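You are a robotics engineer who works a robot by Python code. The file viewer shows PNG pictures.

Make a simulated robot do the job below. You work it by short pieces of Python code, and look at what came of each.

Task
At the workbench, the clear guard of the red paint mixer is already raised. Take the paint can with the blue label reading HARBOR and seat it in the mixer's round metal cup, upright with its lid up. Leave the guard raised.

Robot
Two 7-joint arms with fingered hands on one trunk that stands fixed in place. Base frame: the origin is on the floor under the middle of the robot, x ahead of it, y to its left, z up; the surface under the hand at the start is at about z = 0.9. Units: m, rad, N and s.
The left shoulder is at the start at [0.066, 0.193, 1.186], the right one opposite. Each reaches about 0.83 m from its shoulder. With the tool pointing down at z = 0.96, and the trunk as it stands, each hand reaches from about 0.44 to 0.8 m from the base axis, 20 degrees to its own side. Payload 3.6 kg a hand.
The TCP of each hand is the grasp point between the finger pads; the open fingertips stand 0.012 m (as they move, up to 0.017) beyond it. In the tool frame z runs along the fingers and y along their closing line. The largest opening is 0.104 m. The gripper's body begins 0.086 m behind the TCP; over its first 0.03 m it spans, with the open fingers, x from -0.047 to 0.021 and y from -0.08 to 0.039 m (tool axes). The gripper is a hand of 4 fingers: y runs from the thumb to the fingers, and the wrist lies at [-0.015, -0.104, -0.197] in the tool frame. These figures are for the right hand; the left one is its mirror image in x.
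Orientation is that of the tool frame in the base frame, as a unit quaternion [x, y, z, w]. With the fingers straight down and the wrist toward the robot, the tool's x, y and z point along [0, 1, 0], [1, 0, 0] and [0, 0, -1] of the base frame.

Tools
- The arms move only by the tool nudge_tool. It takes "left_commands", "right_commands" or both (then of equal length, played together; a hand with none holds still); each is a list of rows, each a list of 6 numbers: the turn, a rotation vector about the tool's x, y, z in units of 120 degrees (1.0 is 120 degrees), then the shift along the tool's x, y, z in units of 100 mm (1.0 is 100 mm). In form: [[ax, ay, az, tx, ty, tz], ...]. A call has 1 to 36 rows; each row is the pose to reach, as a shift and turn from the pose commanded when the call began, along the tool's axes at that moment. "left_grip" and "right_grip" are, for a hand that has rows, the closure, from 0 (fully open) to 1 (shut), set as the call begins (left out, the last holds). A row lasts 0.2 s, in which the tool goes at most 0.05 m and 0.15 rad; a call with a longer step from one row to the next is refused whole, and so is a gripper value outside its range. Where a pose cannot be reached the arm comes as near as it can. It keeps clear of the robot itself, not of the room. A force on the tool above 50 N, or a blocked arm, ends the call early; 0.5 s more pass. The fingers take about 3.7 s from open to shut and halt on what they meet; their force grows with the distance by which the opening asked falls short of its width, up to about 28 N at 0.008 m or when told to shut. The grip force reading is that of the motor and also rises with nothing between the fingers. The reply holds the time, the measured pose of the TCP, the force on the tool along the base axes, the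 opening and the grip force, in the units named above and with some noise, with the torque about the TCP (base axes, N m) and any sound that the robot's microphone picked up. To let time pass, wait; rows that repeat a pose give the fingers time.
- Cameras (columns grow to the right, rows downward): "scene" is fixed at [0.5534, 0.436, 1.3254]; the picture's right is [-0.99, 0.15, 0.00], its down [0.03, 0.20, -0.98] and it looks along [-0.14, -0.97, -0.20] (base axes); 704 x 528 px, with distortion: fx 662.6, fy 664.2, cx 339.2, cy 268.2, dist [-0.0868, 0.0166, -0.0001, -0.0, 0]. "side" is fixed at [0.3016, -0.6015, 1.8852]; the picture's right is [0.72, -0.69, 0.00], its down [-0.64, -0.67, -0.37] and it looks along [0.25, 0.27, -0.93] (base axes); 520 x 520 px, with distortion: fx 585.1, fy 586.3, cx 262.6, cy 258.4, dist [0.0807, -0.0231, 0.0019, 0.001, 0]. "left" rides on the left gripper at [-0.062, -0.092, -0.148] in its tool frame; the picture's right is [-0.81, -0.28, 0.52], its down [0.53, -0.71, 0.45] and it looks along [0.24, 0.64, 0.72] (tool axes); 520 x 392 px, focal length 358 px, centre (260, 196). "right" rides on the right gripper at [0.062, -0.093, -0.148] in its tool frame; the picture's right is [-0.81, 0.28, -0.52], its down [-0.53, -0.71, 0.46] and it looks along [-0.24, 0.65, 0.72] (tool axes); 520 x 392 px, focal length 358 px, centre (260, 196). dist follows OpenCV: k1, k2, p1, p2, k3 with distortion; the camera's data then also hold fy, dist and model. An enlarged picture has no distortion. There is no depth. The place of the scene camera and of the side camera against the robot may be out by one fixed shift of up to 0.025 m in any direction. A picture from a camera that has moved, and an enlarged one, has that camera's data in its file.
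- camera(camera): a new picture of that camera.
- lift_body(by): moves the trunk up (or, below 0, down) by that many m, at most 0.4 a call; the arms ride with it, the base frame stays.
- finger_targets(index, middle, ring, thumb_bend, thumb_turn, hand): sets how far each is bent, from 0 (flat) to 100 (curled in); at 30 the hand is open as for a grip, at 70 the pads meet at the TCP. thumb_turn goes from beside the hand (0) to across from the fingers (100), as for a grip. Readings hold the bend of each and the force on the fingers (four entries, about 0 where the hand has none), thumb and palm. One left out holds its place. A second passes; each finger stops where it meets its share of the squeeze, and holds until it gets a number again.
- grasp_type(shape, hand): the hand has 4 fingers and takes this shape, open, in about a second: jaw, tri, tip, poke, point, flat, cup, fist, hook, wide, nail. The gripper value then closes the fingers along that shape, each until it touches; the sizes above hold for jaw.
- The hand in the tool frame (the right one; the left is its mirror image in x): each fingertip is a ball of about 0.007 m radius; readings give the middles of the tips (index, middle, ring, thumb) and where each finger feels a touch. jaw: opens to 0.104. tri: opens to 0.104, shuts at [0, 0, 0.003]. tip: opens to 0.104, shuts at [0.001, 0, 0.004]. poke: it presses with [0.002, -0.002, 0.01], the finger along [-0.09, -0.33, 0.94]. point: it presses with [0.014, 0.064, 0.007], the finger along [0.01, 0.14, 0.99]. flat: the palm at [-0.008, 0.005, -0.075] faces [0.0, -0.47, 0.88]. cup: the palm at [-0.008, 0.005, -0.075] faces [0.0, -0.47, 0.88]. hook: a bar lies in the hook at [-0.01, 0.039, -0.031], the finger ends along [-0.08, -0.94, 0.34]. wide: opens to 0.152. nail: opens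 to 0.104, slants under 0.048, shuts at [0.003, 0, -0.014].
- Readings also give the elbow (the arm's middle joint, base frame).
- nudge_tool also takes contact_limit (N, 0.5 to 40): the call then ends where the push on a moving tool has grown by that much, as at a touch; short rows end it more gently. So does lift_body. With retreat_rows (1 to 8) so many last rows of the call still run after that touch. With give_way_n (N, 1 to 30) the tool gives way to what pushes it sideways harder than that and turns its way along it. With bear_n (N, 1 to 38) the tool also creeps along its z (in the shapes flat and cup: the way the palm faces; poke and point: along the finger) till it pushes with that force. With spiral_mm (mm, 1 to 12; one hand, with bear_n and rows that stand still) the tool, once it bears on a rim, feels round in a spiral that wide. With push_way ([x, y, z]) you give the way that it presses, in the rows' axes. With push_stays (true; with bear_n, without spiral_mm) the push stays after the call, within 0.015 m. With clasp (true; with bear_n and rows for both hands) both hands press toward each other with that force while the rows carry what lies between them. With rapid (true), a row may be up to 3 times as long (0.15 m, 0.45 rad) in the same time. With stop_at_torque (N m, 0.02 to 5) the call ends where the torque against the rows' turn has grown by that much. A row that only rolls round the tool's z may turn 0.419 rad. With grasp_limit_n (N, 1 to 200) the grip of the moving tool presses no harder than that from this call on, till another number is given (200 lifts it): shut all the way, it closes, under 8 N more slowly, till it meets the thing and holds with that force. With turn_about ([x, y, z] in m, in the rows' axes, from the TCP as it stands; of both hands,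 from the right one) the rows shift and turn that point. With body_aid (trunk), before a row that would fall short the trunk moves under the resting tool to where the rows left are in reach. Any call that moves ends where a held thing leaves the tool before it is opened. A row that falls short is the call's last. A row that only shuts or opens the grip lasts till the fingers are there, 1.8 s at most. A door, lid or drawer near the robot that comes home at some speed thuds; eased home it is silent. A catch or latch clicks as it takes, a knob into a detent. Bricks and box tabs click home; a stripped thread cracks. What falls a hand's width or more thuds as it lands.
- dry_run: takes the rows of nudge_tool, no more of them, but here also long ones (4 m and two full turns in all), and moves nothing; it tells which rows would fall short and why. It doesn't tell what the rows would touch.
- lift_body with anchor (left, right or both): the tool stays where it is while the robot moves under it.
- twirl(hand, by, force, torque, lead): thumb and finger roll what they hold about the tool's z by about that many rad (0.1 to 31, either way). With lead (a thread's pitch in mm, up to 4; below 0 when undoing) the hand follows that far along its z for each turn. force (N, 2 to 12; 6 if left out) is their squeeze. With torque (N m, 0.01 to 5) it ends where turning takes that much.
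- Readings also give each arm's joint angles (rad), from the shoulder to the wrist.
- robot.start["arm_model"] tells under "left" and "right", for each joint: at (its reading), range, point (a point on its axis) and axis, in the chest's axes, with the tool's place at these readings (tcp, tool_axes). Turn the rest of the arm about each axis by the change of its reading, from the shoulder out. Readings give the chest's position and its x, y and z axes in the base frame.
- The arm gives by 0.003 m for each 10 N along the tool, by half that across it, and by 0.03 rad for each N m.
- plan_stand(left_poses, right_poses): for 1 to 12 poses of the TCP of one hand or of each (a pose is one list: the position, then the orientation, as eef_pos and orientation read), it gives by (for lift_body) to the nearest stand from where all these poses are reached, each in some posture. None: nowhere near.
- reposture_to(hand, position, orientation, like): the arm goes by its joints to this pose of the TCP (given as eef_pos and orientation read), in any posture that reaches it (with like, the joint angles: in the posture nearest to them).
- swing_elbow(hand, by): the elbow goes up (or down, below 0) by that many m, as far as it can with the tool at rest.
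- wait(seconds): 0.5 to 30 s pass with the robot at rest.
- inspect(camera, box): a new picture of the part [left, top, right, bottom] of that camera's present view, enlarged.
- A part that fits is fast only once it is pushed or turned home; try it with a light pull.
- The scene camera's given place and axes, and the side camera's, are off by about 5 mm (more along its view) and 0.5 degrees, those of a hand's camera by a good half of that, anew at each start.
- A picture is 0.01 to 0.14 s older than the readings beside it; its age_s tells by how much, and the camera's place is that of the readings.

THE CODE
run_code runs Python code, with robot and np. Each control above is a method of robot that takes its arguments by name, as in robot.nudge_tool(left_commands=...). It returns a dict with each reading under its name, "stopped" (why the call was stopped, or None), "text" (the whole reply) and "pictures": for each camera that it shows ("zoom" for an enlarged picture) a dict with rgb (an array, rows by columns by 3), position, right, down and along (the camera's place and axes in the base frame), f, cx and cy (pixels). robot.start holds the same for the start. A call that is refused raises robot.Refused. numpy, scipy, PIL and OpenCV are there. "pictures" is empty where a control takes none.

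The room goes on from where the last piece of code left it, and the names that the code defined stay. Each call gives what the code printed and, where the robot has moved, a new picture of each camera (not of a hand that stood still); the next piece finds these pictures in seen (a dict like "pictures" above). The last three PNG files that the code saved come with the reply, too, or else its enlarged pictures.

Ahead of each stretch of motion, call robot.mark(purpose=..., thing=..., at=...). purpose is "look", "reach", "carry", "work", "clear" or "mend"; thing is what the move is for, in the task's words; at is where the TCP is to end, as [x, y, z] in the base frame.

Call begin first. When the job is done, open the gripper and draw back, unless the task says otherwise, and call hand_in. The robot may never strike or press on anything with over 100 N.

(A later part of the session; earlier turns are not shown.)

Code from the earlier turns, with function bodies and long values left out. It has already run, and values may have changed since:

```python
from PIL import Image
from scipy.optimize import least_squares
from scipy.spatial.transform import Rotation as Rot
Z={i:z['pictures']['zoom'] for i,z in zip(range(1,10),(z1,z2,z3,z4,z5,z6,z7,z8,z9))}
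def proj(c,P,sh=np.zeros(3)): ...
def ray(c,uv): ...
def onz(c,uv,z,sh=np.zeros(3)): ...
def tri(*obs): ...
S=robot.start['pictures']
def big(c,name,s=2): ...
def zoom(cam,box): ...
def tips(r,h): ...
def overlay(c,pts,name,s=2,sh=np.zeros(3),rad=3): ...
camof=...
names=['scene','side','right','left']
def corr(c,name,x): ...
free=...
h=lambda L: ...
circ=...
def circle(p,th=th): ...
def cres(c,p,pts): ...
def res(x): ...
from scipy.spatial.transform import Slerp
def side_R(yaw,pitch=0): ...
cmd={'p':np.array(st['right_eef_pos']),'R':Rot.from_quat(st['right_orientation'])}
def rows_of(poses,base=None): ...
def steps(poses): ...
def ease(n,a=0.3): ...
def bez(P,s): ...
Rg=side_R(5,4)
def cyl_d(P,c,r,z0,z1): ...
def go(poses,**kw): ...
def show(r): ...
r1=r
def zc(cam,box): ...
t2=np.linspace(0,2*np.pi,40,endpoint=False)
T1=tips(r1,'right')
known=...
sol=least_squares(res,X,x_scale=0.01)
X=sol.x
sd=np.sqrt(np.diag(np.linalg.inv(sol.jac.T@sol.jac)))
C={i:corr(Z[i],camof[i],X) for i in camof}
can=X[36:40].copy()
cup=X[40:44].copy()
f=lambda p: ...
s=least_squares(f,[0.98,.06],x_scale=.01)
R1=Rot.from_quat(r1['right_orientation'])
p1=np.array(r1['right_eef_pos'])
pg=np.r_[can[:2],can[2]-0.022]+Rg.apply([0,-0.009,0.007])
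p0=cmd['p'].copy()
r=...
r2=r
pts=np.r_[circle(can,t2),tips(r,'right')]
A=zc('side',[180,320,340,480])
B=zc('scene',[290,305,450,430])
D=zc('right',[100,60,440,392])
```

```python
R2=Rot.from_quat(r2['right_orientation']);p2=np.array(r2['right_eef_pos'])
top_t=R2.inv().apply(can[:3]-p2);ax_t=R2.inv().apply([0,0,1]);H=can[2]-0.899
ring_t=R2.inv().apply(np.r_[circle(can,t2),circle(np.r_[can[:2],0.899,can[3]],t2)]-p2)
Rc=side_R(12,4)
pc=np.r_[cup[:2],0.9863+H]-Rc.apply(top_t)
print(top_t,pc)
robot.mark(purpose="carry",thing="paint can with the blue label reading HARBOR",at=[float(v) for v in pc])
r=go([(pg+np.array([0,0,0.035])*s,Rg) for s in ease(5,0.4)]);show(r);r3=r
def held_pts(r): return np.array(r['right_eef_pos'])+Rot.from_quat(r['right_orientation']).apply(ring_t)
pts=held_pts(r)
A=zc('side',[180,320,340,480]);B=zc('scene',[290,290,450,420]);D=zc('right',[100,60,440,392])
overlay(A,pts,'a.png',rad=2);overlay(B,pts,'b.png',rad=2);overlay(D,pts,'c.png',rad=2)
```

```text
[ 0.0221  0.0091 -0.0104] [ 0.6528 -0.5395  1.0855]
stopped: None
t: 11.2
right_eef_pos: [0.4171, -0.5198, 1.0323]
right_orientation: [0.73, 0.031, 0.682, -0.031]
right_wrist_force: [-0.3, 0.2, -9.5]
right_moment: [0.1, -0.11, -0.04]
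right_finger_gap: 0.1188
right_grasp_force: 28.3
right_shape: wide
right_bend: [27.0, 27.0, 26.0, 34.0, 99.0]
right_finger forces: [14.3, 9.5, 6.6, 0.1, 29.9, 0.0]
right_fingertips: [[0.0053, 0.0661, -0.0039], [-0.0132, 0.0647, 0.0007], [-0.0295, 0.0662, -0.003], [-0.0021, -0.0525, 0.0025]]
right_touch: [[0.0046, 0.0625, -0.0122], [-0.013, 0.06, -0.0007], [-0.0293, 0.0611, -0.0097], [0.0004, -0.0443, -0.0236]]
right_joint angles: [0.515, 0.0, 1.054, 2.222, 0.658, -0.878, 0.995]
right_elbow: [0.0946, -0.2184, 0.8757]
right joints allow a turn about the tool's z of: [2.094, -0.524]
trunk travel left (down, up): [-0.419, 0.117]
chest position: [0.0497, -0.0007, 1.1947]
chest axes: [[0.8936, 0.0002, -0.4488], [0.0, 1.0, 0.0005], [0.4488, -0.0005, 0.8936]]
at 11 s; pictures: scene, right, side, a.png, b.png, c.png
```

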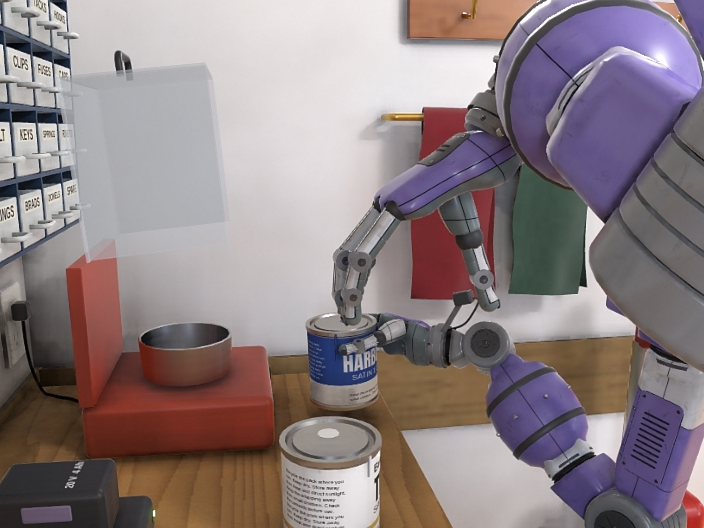

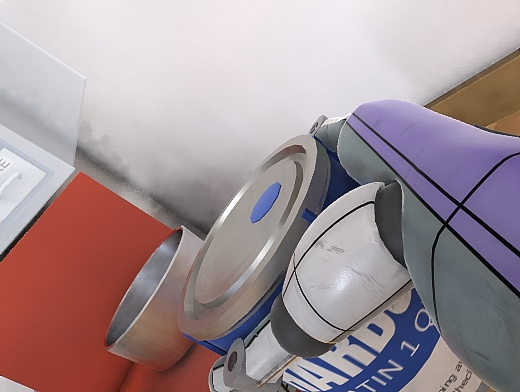

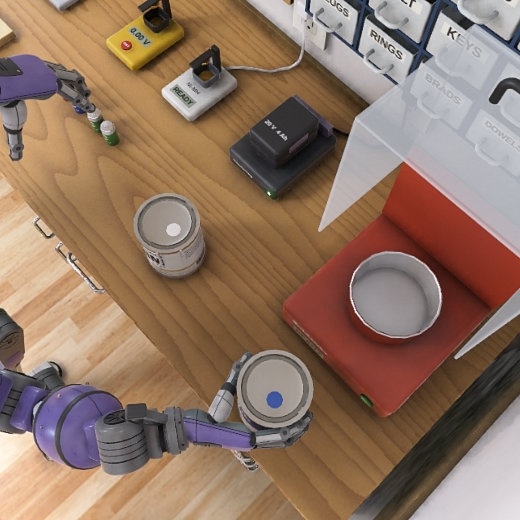

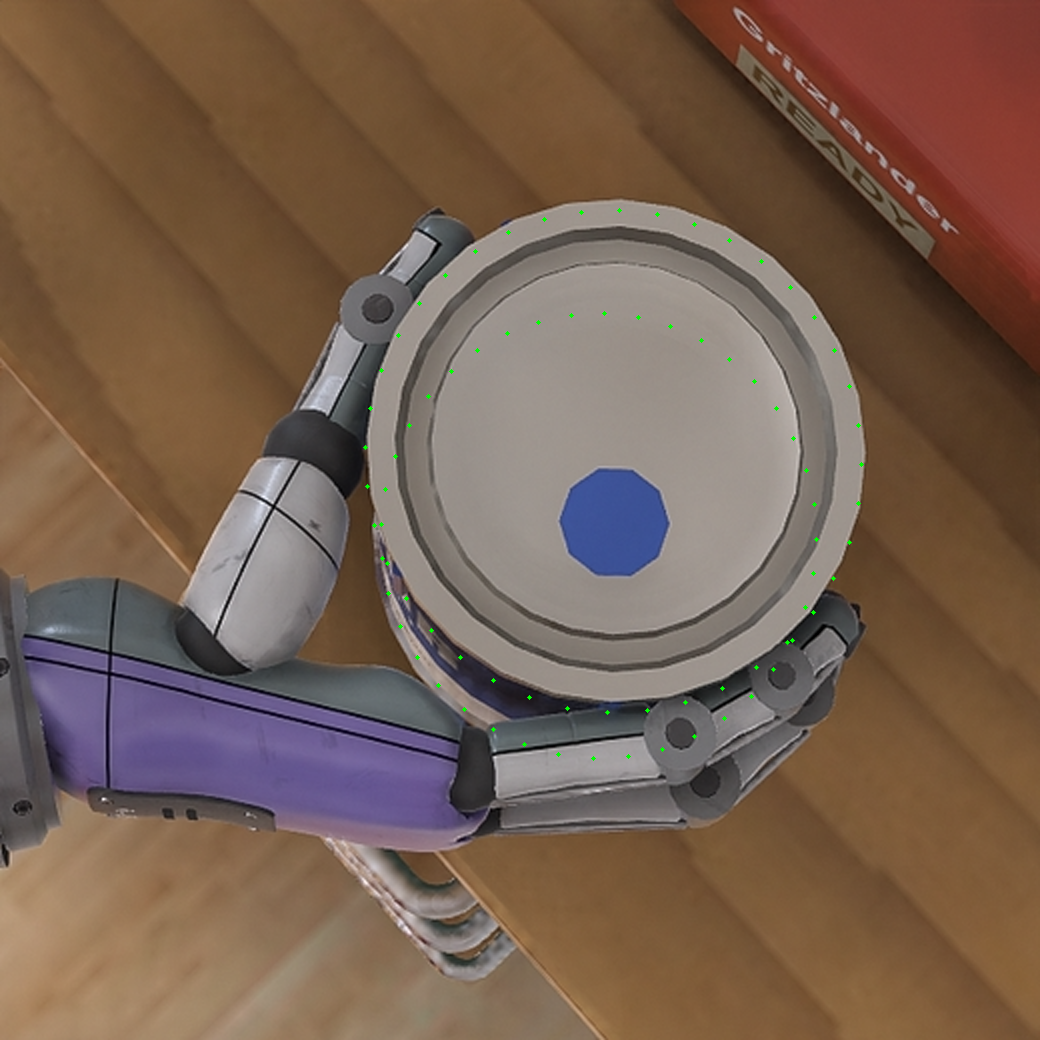

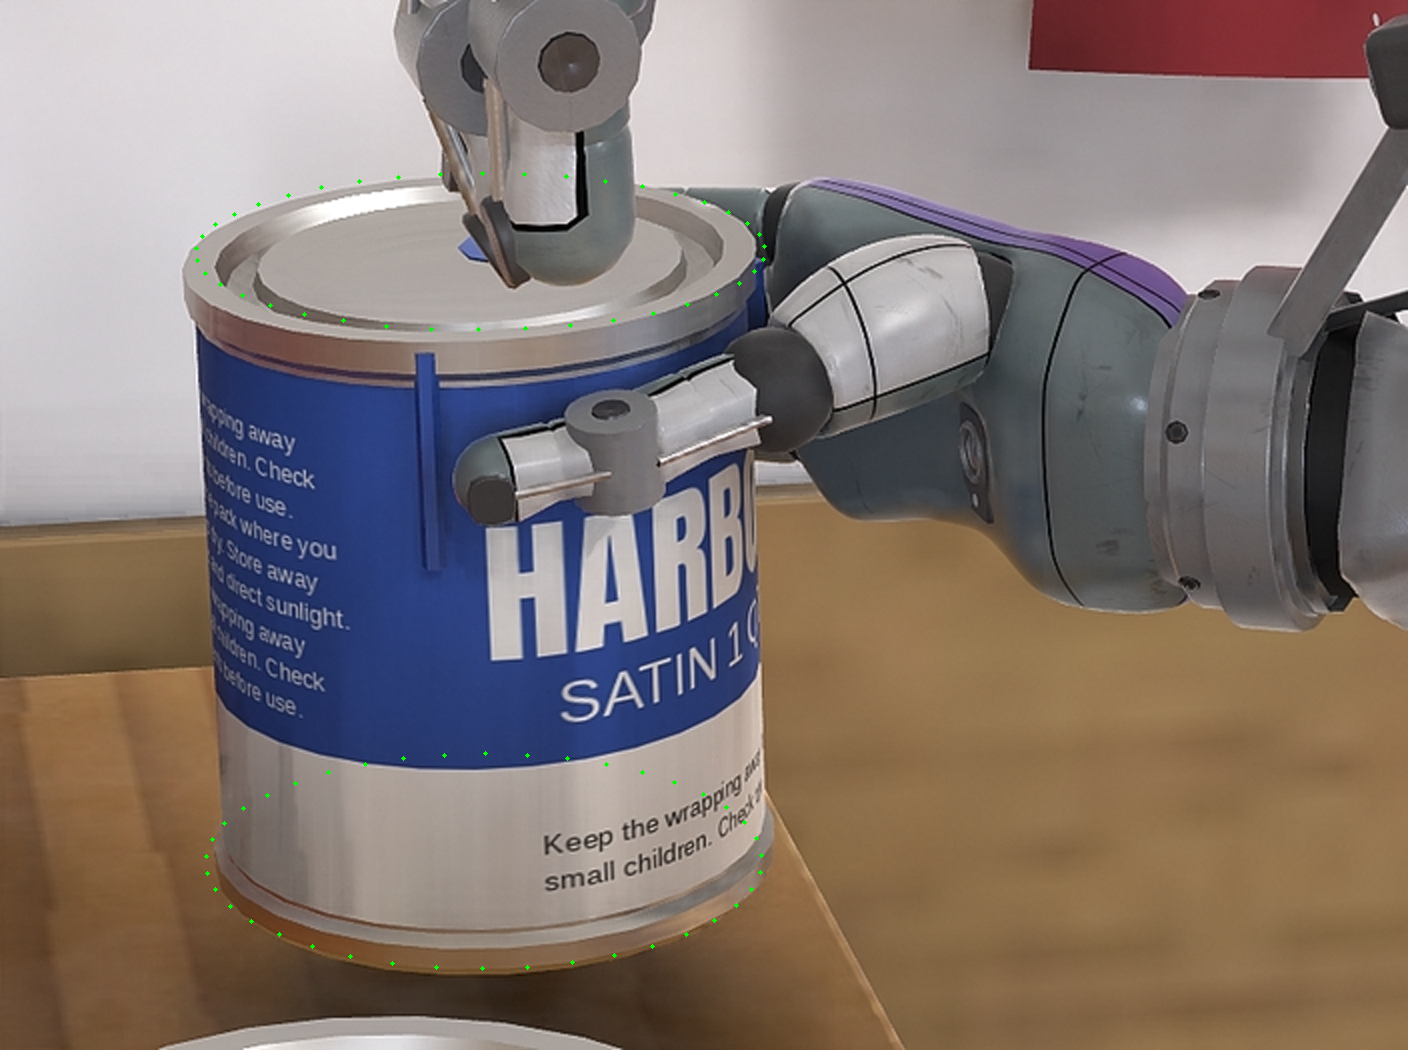

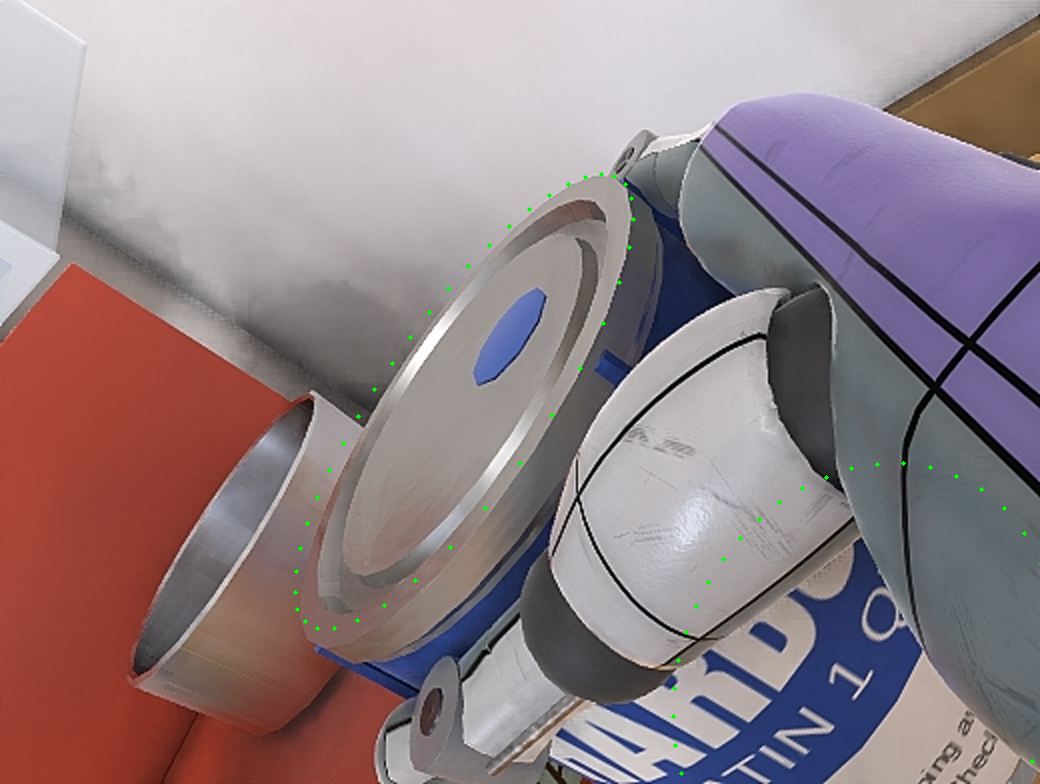

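```python
Rc=side_R(12,2)
# can pose in the hand after settling (about 2 deg pitch, 2 mm sag)
R3=Rot.from_quat(r3['right_orientation']);p3=np.array(r3['right_eef_pos'])
W=held_pts(r3);piv=W[:40].mean(0)*0.4+W[40:].mean(0)*0.6
W=piv+Rot.from_euler('y',1.8,degrees=True).apply(W-piv)+[0,0.001,-0.0015]
ring_t=R3.inv().apply(W-p3);bot_t=ring_t[40:].mean(0)
pa=np.r_[cup[:2],cup[2]+0.02]-Rc.apply(bot_t)
p0=cmd['p'].copy();sl=Slerp([0,1],Rot.concatenate([cmd['R'],Rc]))
ctrl=[p0,[p0[0],p0[1],1.16],[0.45,-0.522,1.175],pa]
ss=np.linspace(0,1,400);PP=np.array([bez(ctrl,s) for s in ss]);L=np.r_[0,np.cumsum(np.linalg.norm(np.diff(PP,axis=0),axis=1))]
path2=[(bez(ctrl,np.interp(e*L[-1],L,ss)),sl(min(e,1))) for e in ease(18,0.3)]
print(pa,steps(path2))
ok=True
for p,R in path2:
    W=p+R.apply(ring_t);d=cyl_d(W,cup,cup[3],0.98,cup[2]).min();db=np.hypot(np.maximum(0.512-W[:,0],0),np.maximum(W[:,2]-0.985,0)).min()
    print(p,round(d,3),round(db,3));ok&=min(d,db)>0.015
txt=robot.dry_run(right_commands=rows_of(path2+[(pa-[0,0,0.075],Rc)]))['text'];print(txt)
if ok and 'every row is in reach' in txt:
    r=go(path2);show(r);r4=r
    pts=np.r_[held_pts(r),circle(cup,t2)]
    A=zc('side',[320,190,490,360]);B=zc('scene',[110,230,310,400]);D=zc('right',[100,60,520,392])
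    overlay(A,pts,'a.png',rad=2);overlay(B,pts,'b.png',rad=2);overlay(D,pts,'c.png',rad=2)
```

```text
[ 0.6513 -0.5418  1.1583] (np.float64(0.025896454695198273), 0.01008380331039237)
[ 0.4166 -0.5187  1.0359] 0.114 0.051
[ 0.4167 -0.5187  1.0431] 0.115 0.051
[ 0.417  -0.5187  1.0551] 0.118 0.051
[ 0.418  -0.5188  1.0719] 0.115 0.05
[ 0.421  -0.5191  1.0932] 0.111 0.047
[ 0.4284 -0.5199  1.1176] 0.104 0.049
[ 0.443  -0.5213  1.1387] 0.088 0.057
[ 0.4647 -0.5234  1.1525] 0.068 0.066
[ 0.4894 -0.5259  1.1596] 0.046 0.073
[ 0.5149 -0.5284  1.1628] 0.028 0.076
[ 0.5407 -0.5309  1.1638] 0.025 0.077
[ 0.5665 -0.5334  1.1635] 0.025 0.077
[ 0.5918 -0.5359  1.1625] 0.024 0.076
[ 0.6133 -0.5381  1.1612] 0.022 0.075
[ 0.6299 -0.5397  1.16  ] 0.021 0.073
[ 0.6418 -0.5409  1.159 ] 0.02 0.072
[ 0.649  -0.5416  1.1585] 0.02 0.072
[ 0.6513 -0.5418  1.1583] 0.019 0.072
every row is in reach
right fingertips at the last pose, as now bent (base frame): [[0.663, -0.607, 1.089], [0.666, -0.605, 1.07], [0.662, -0.607, 1.055], [0.645, -0.49, 1.081]]
stopped: None
t: 15.4
right_eef_pos: [0.654, -0.5413, 1.1574]
right_orientation: [0.716, 0.074, 0.69, -0.07]
right_wrist_force: [0.4, -0.3, -9.4]
right_moment: [0.07, -0.06, 0.02]
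right_finger_gap: 0.1184
right_grasp_force: 28.0
right_shape: wide
right_bend: [27.0, 27.0, 27.0, 33.0, 98.0]
right_finger forces: [11.6, 10.3, 8.9, 0.1, 30.6, 0.0]
right_fingertips: [[0.0045, 0.0658, -0.004], [-0.0126, 0.0639, 0.0005], [-0.029, 0.065, -0.003], [-0.0007, -0.0524, 0.0039]]
right_touch: [[0.0054, 0.0608, -0.0116], [-0.0128, 0.0593, -0.0004], [-0.0292, 0.0612, -0.0086], [0.0008, -0.044, -0.0242]]
right_joint angles: [1.147, 0.372, 0.572, 1.543, 0.304, -0.805, 1.22]
right_elbow: [0.2673, -0.3236, 0.982]
right joints allow a turn about the tool's z of: [2.094, -1.745]
trunk travel left (down, up): [-0.419, 0.117]
chest position: [0.0492, -0.0006, 1.1953]
chest axes: [[0.894, 0.0003, -0.4482], [0.0, 1.0, 0.0006], [0.4482, -0.0005, 0.894]]
at 15 s; pictures: scene, right, side, a.png, b.png, c.png
```

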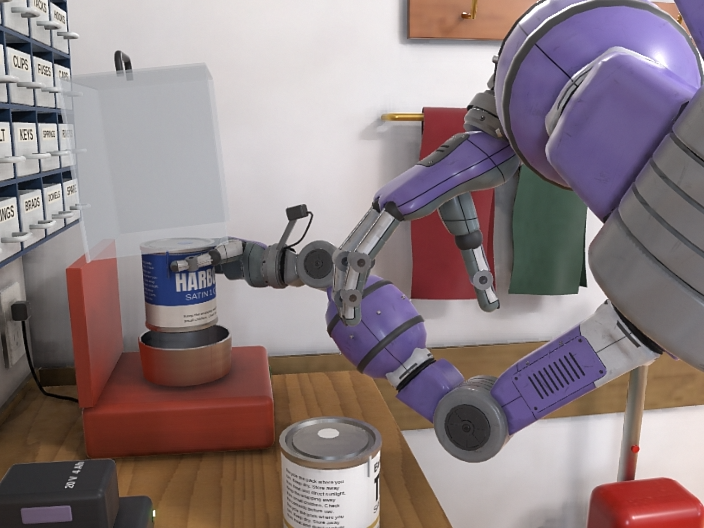

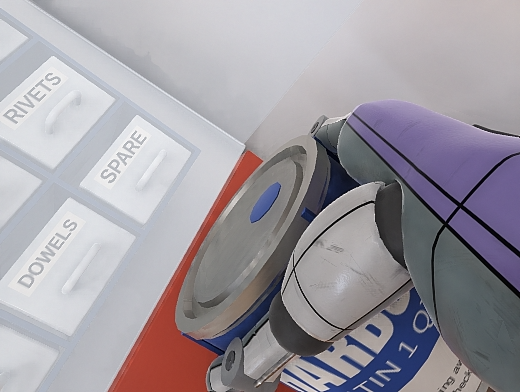

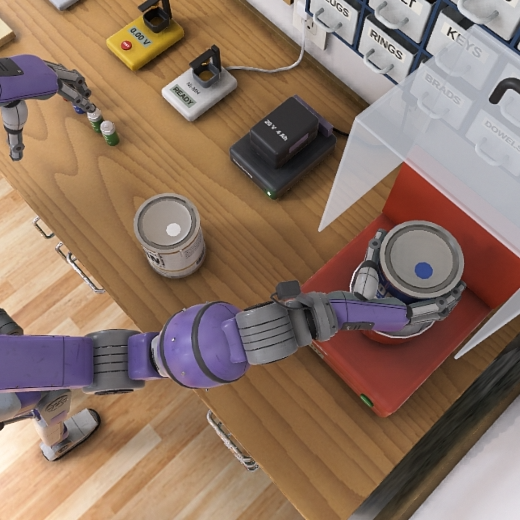

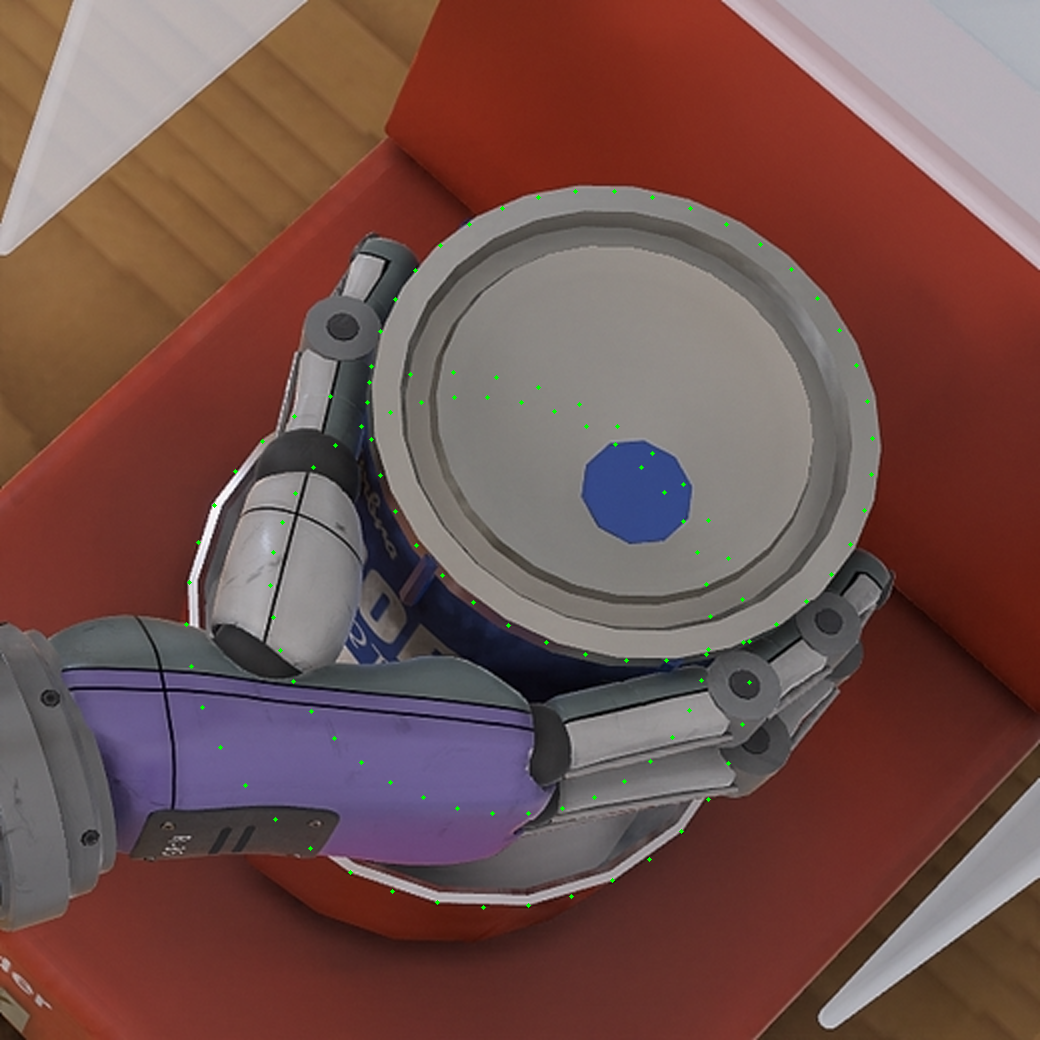

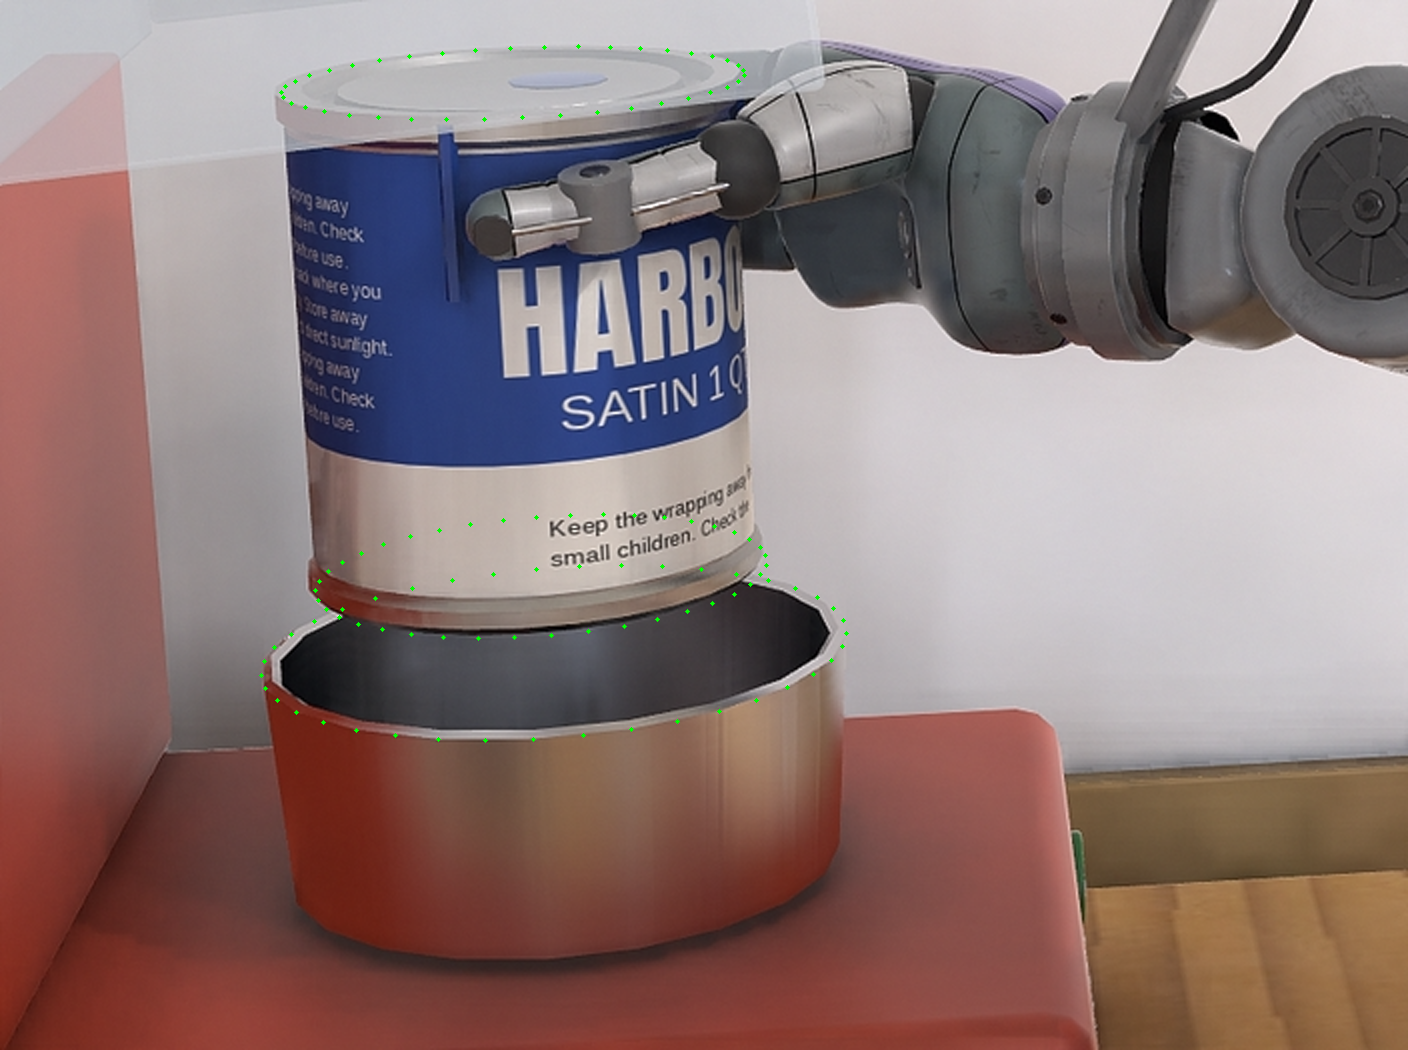

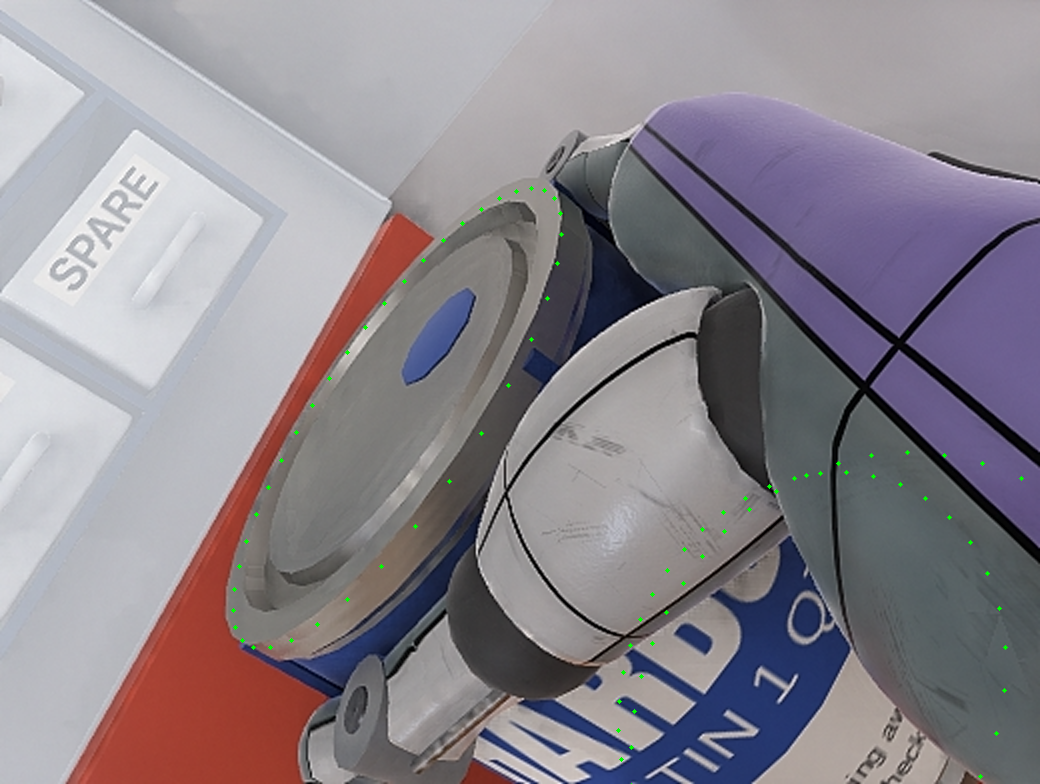

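```python
W=held_pts(r4);print(W[:40].mean(0),W[40:].mean(0),cup)
off=np.r_[cup[:2]-W[40:].mean(0)[:2]-[0.0008,0],0]
p0=cmd['p'].copy()
path3=[(p0+off*min(1,s*4)+np.array([0,0,-0.060])*s,Rc) for s in ease(8,0.35)]
r=go(path3);show(r)
if r['stopped'] is None and r['right_wrist_force'][2]<-7:
    p0=cmd['p'].copy()
    r=go([(p0+[0,0,-0.002*k],Rc) for k in range(1,11)],contact_limit=7);show(r)
r5=r
W=held_pts(r);print(W[:40].mean(0),W[40:].mean(0))
pts=np.r_[held_pts(r)[:40],circle(cup,t2)]
A=zc('side',[320,200,490,370]);B=zc('scene',[110,260,310,410])
overlay(A,pts,'a.png',rad=2);overlay(B,pts,'b.png',rad=2)
```

```text
[ 0.6486 -0.5508  1.1784] [ 0.6484 -0.5499  1.0564] [ 0.646  -0.5502  1.0372  0.0701]
stopped: None
t: 18.2
right_eef_pos: [0.6486, -0.5411, 1.0985]
right_orientation: [0.716, 0.075, 0.69, -0.074]
right_wrist_force: [-0.2, -0.2, -9.4]
right_moment: [0.05, -0.05, 0.02]
right_finger_gap: 0.1185
right_grasp_force: 28.5
right_shape: wide
right_bend: [27.0, 27.0, 27.0, 33.0, 98.0]
right_finger forces: [9.9, 10.9, 10.0, 0.1, 30.5, 0.0]
right_fingertips: [[0.0044, 0.0678, -0.0042], [-0.0126, 0.0639, 0.0005], [-0.029, 0.065, -0.003], [-0.0007, -0.0524, 0.0039]]
right_touch: [[0.0047, 0.0625, -0.0122], [-0.0116, 0.0594, 0.0004], [-0.0293, 0.0612, -0.0093], [0.0006, -0.0438, -0.0236]]
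right_joint angles: [1.023, 0.347, 0.6, 1.517, 0.396, -0.677, 1.162]
right_elbow: [0.2379, -0.314, 0.9541]
right joints allow a turn about the tool's z of: [2.269, -1.571]
trunk travel left (down, up): [-0.419, 0.117]
chest position: [0.0491, -0.0006, 1.1954]
chest axes: [[0.894, 0.0003, -0.448], [0.0, 1.0, 0.0006], [0.448, -0.0005, 0.894]]
stopped: stopped in row 9 (right hand): the force on the tool changed by as much as was asked; the commanded pose now lies on the row's line, as far along as the tool got
t: 20.5
right_eef_pos: [0.6501, -0.5406, 1.0864]
right_orientation: [0.717, 0.078, 0.689, -0.072]
right_wrist_force: [0.9, 0.3, -4.7]
right_moment: [-0.14, -0.07, -0.01]
right_finger_gap: 0.118
right_grasp_force: 27.8
right_shape: wide
right_bend: [27.0, 27.0, 27.0, 31.0, 98.0]
right_finger forces: [8.7, 11.2, 10.7, 0.1, 30.7, 0.1]
right_fingertips: [[0.0055, 0.0658, -0.0045], [-0.0119, 0.0641, 0.0008], [-0.0283, 0.0648, -0.0028], [-0.0007, -0.0524, 0.0039]]
right_touch: [[0.0059, 0.0605, -0.012], [-0.0119, 0.0596, 0.0001], [-0.0289, 0.0608, -0.0089], [0.001, -0.0439, -0.0244]]
right_joint angles: [1.004, 0.34, 0.599, 1.503, 0.408, -0.642, 1.148]
right_elbow: [0.2345, -0.3105, 0.9518]
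right joints allow a turn about the tool's z of: [2.269, -1.571]
trunk travel left (down, up): [-0.419, 0.117]
chest position: [0.0493, -0.0005, 1.1955]
chest axes: [[0.8941, 0.0, -0.4478], [0.0, 1.0, 0.0001], [0.4478, -0.0001, 0.8941]]
stopped in row 9 (right hand): the force on the tool changed by as much as was asked; the commanded pose now lies on the row's line, as far along as the tool got
[ 0.6449 -0.5501  1.1075] [ 0.6443 -0.5496  0.9854]
at 21 s; pictures: scene, right, side, a.png, b.png
```

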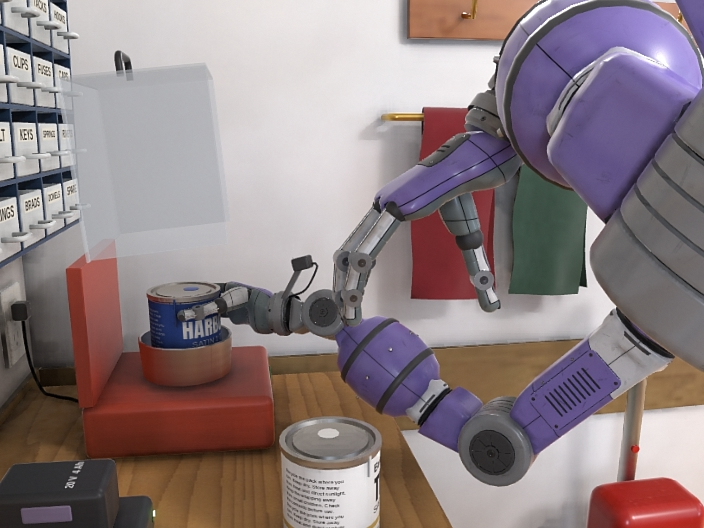

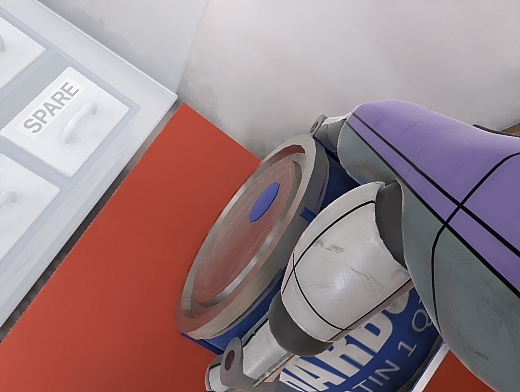

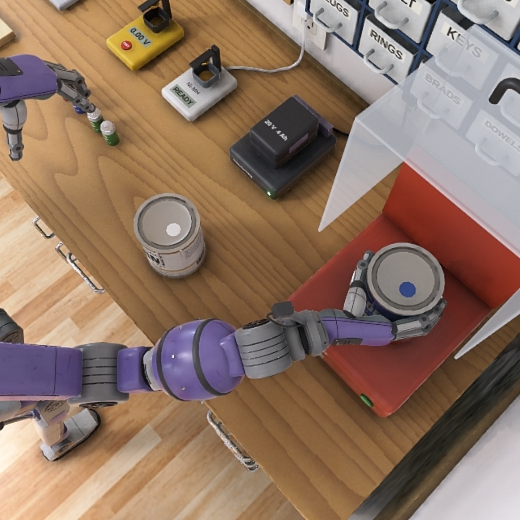

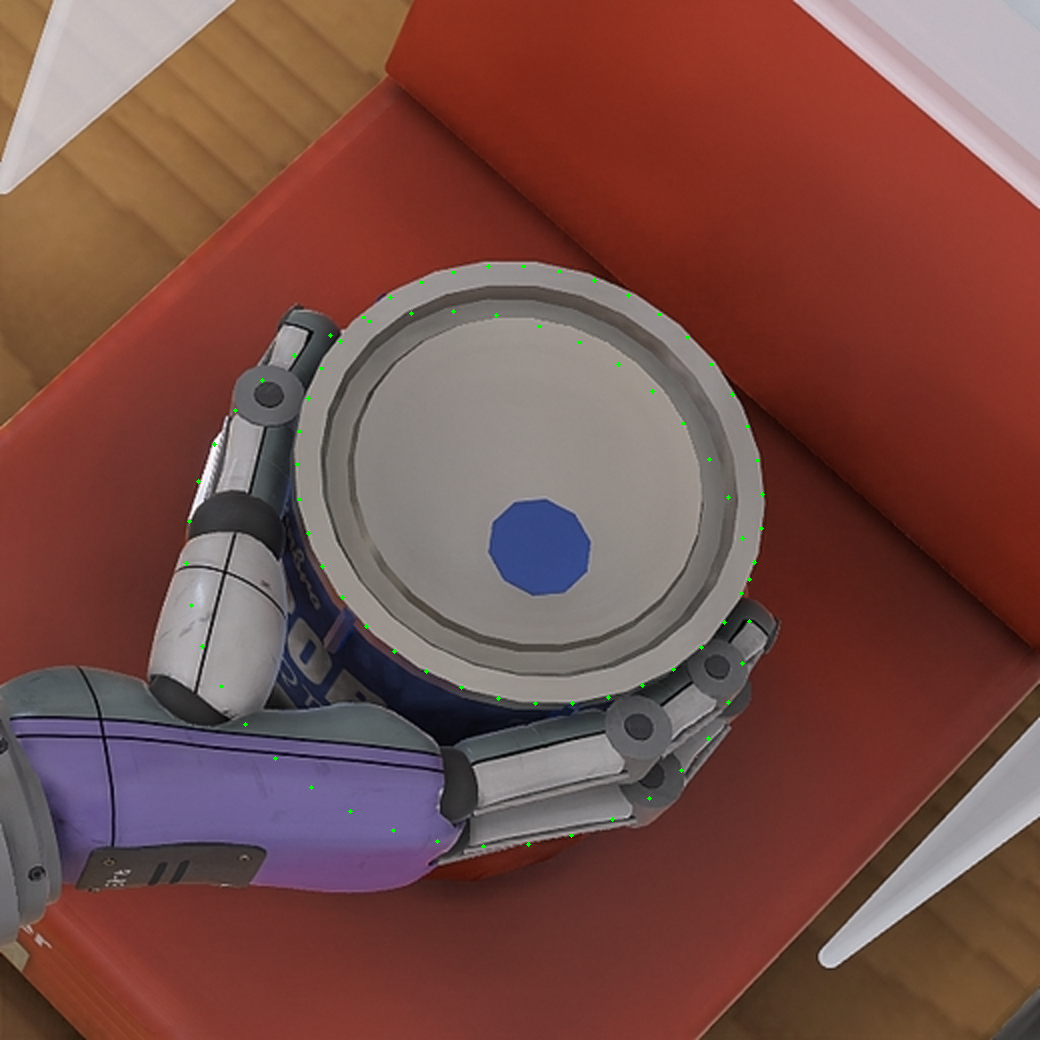

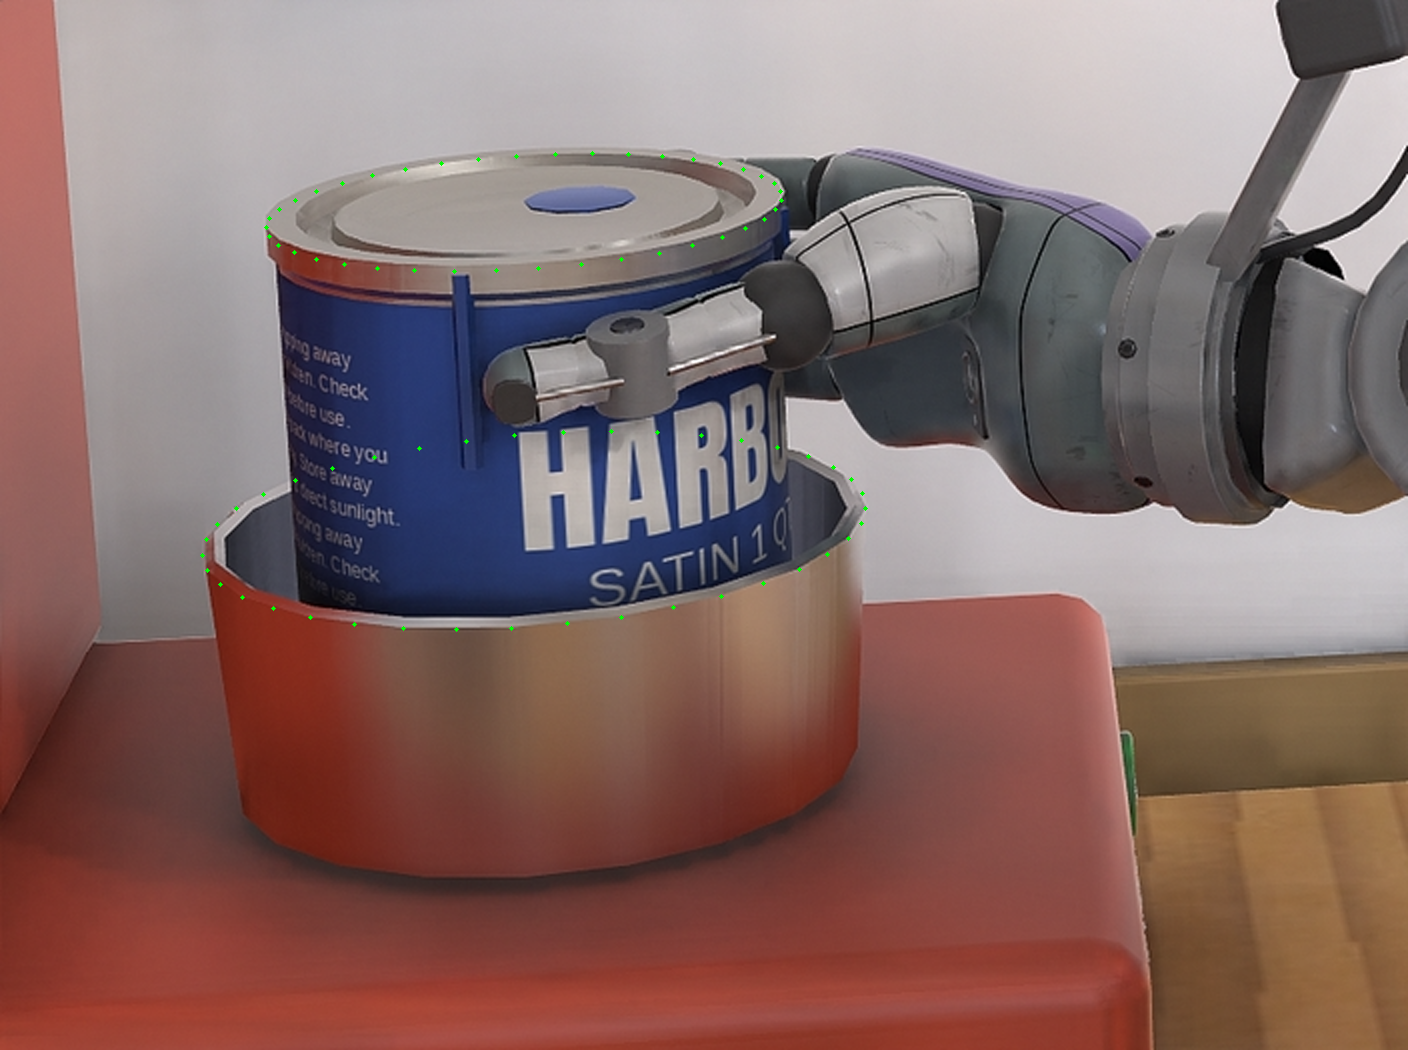

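```python
p0=cmd['p'].copy();R0=cmd['R'];pe=np.array([0.47,-0.56,1.135])
robot.mark(purpose="clear",thing="paint can with the blue label reading HARBOR",at=[float(v) for v in pe])
r=go([(p0,R0)],right_grip=0.0);show(r)
if r['right_finger_gap']>0.142 and max(r['right_finger forces'])<1.5:
    ctrl=[p0,p0-R0.apply([0,0,0.09])+[0,0,0.008],pe]
    r=go([(bez(ctrl,s),R0) for s in ease(10,0.35)]);show(r)
pts=np.r_[circle(np.r_[cup[:2],0.9863+H,can[3]],t2),circle(cup,t2)]
A=zc('side',[320,200,490,370]);B=zc('scene',[110,260,310,410])
overlay(A,pts,'a.png',rad=2);overlay(B,pts,'b.png',rad=2)
G=zoom('scene',[0,30,320,290]);Image.fromarray(np.concatenate([Z[6]['rgb'],G['rgb']],1)).save('c.png')
```

```text
stopped: None
t: 23.1
right_eef_pos: [0.6502, -0.5408, 1.0856]
right_orientation: [0.716, 0.076, 0.69, -0.075]
right_wrist_force: [0.0, 0.6, 0.1]
right_mean force: [0.24, 0.22, -1.08]
right_moment: [0.01, -0.01, 0.03]
right_finger_gap: 0.1513
right_grasp_force: 0.2
right_shape: wide
right_bend: [14.0, 16.0, 13.0, 0.0, 100.0]
right_finger forces: [0.0, 0.0, 0.0, 0.0, 0.1, 0.1]
right_fingertips: [[0.0061, 0.0825, -0.0145], [-0.0105, 0.0825, -0.0133], [-0.0278, 0.0842, -0.0171], [0.0001, -0.0829, -0.0154]]
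right_joint angles: [1.007, 0.339, 0.599, 1.497, 0.41, -0.641, 1.15]
right_elbow: [0.2362, -0.3112, 0.9538]
right joints allow a turn about the tool's z of: [2.269, -1.571]
trunk travel left (down, up): [-0.419, 0.117]
chest position: [0.049, -0.0004, 1.1956]
chest axes: [[0.8943, 0.0, -0.4475], [0.0, 1.0, 0.0], [0.4475, 0.0, 0.8943]]
stopped: None
t: 25.5
right_eef_pos: [0.4676, -0.5599, 1.1336]
right_orientation: [0.716, 0.076, 0.69, -0.075]
right_wrist_force: [0.4, -0.4, -0.2]
right_moment: [-0.03, -0.01, 0.0]
right_finger_gap: 0.1514
right_grasp_force: 0.1
right_shape: wide
right_bend: [14.0, 16.0, 13.0, 0.0, 100.0]
right_finger forces: [0.1, 0.0, 0.0, 0.0, 0.0, 0.1]
right_fingertips: [[0.0061, 0.0825, -0.0145], [-0.0105, 0.0825, -0.0133], [-0.0278, 0.0842, -0.0171], [0.0001, -0.0835, -0.0144]]
right_joint angles: [0.632, 0.421, 0.949, 2.04, 0.696, -1.009, 1.227]
right_elbow: [0.1266, -0.3423, 0.918]
right joints allow a turn about the tool's z of: [2.094, -0.524]
trunk travel left (down, up): [-0.419, 0.117]
chest position: [0.0489, -0.0004, 1.1956]
chest axes: [[0.8943, 0.0, -0.4474], [0.0, 1.0, 0.0], [0.4474, 0.0, 0.8943]]
at 26 s; pictures: scene, right, side, a.png, b.png, c.png
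```

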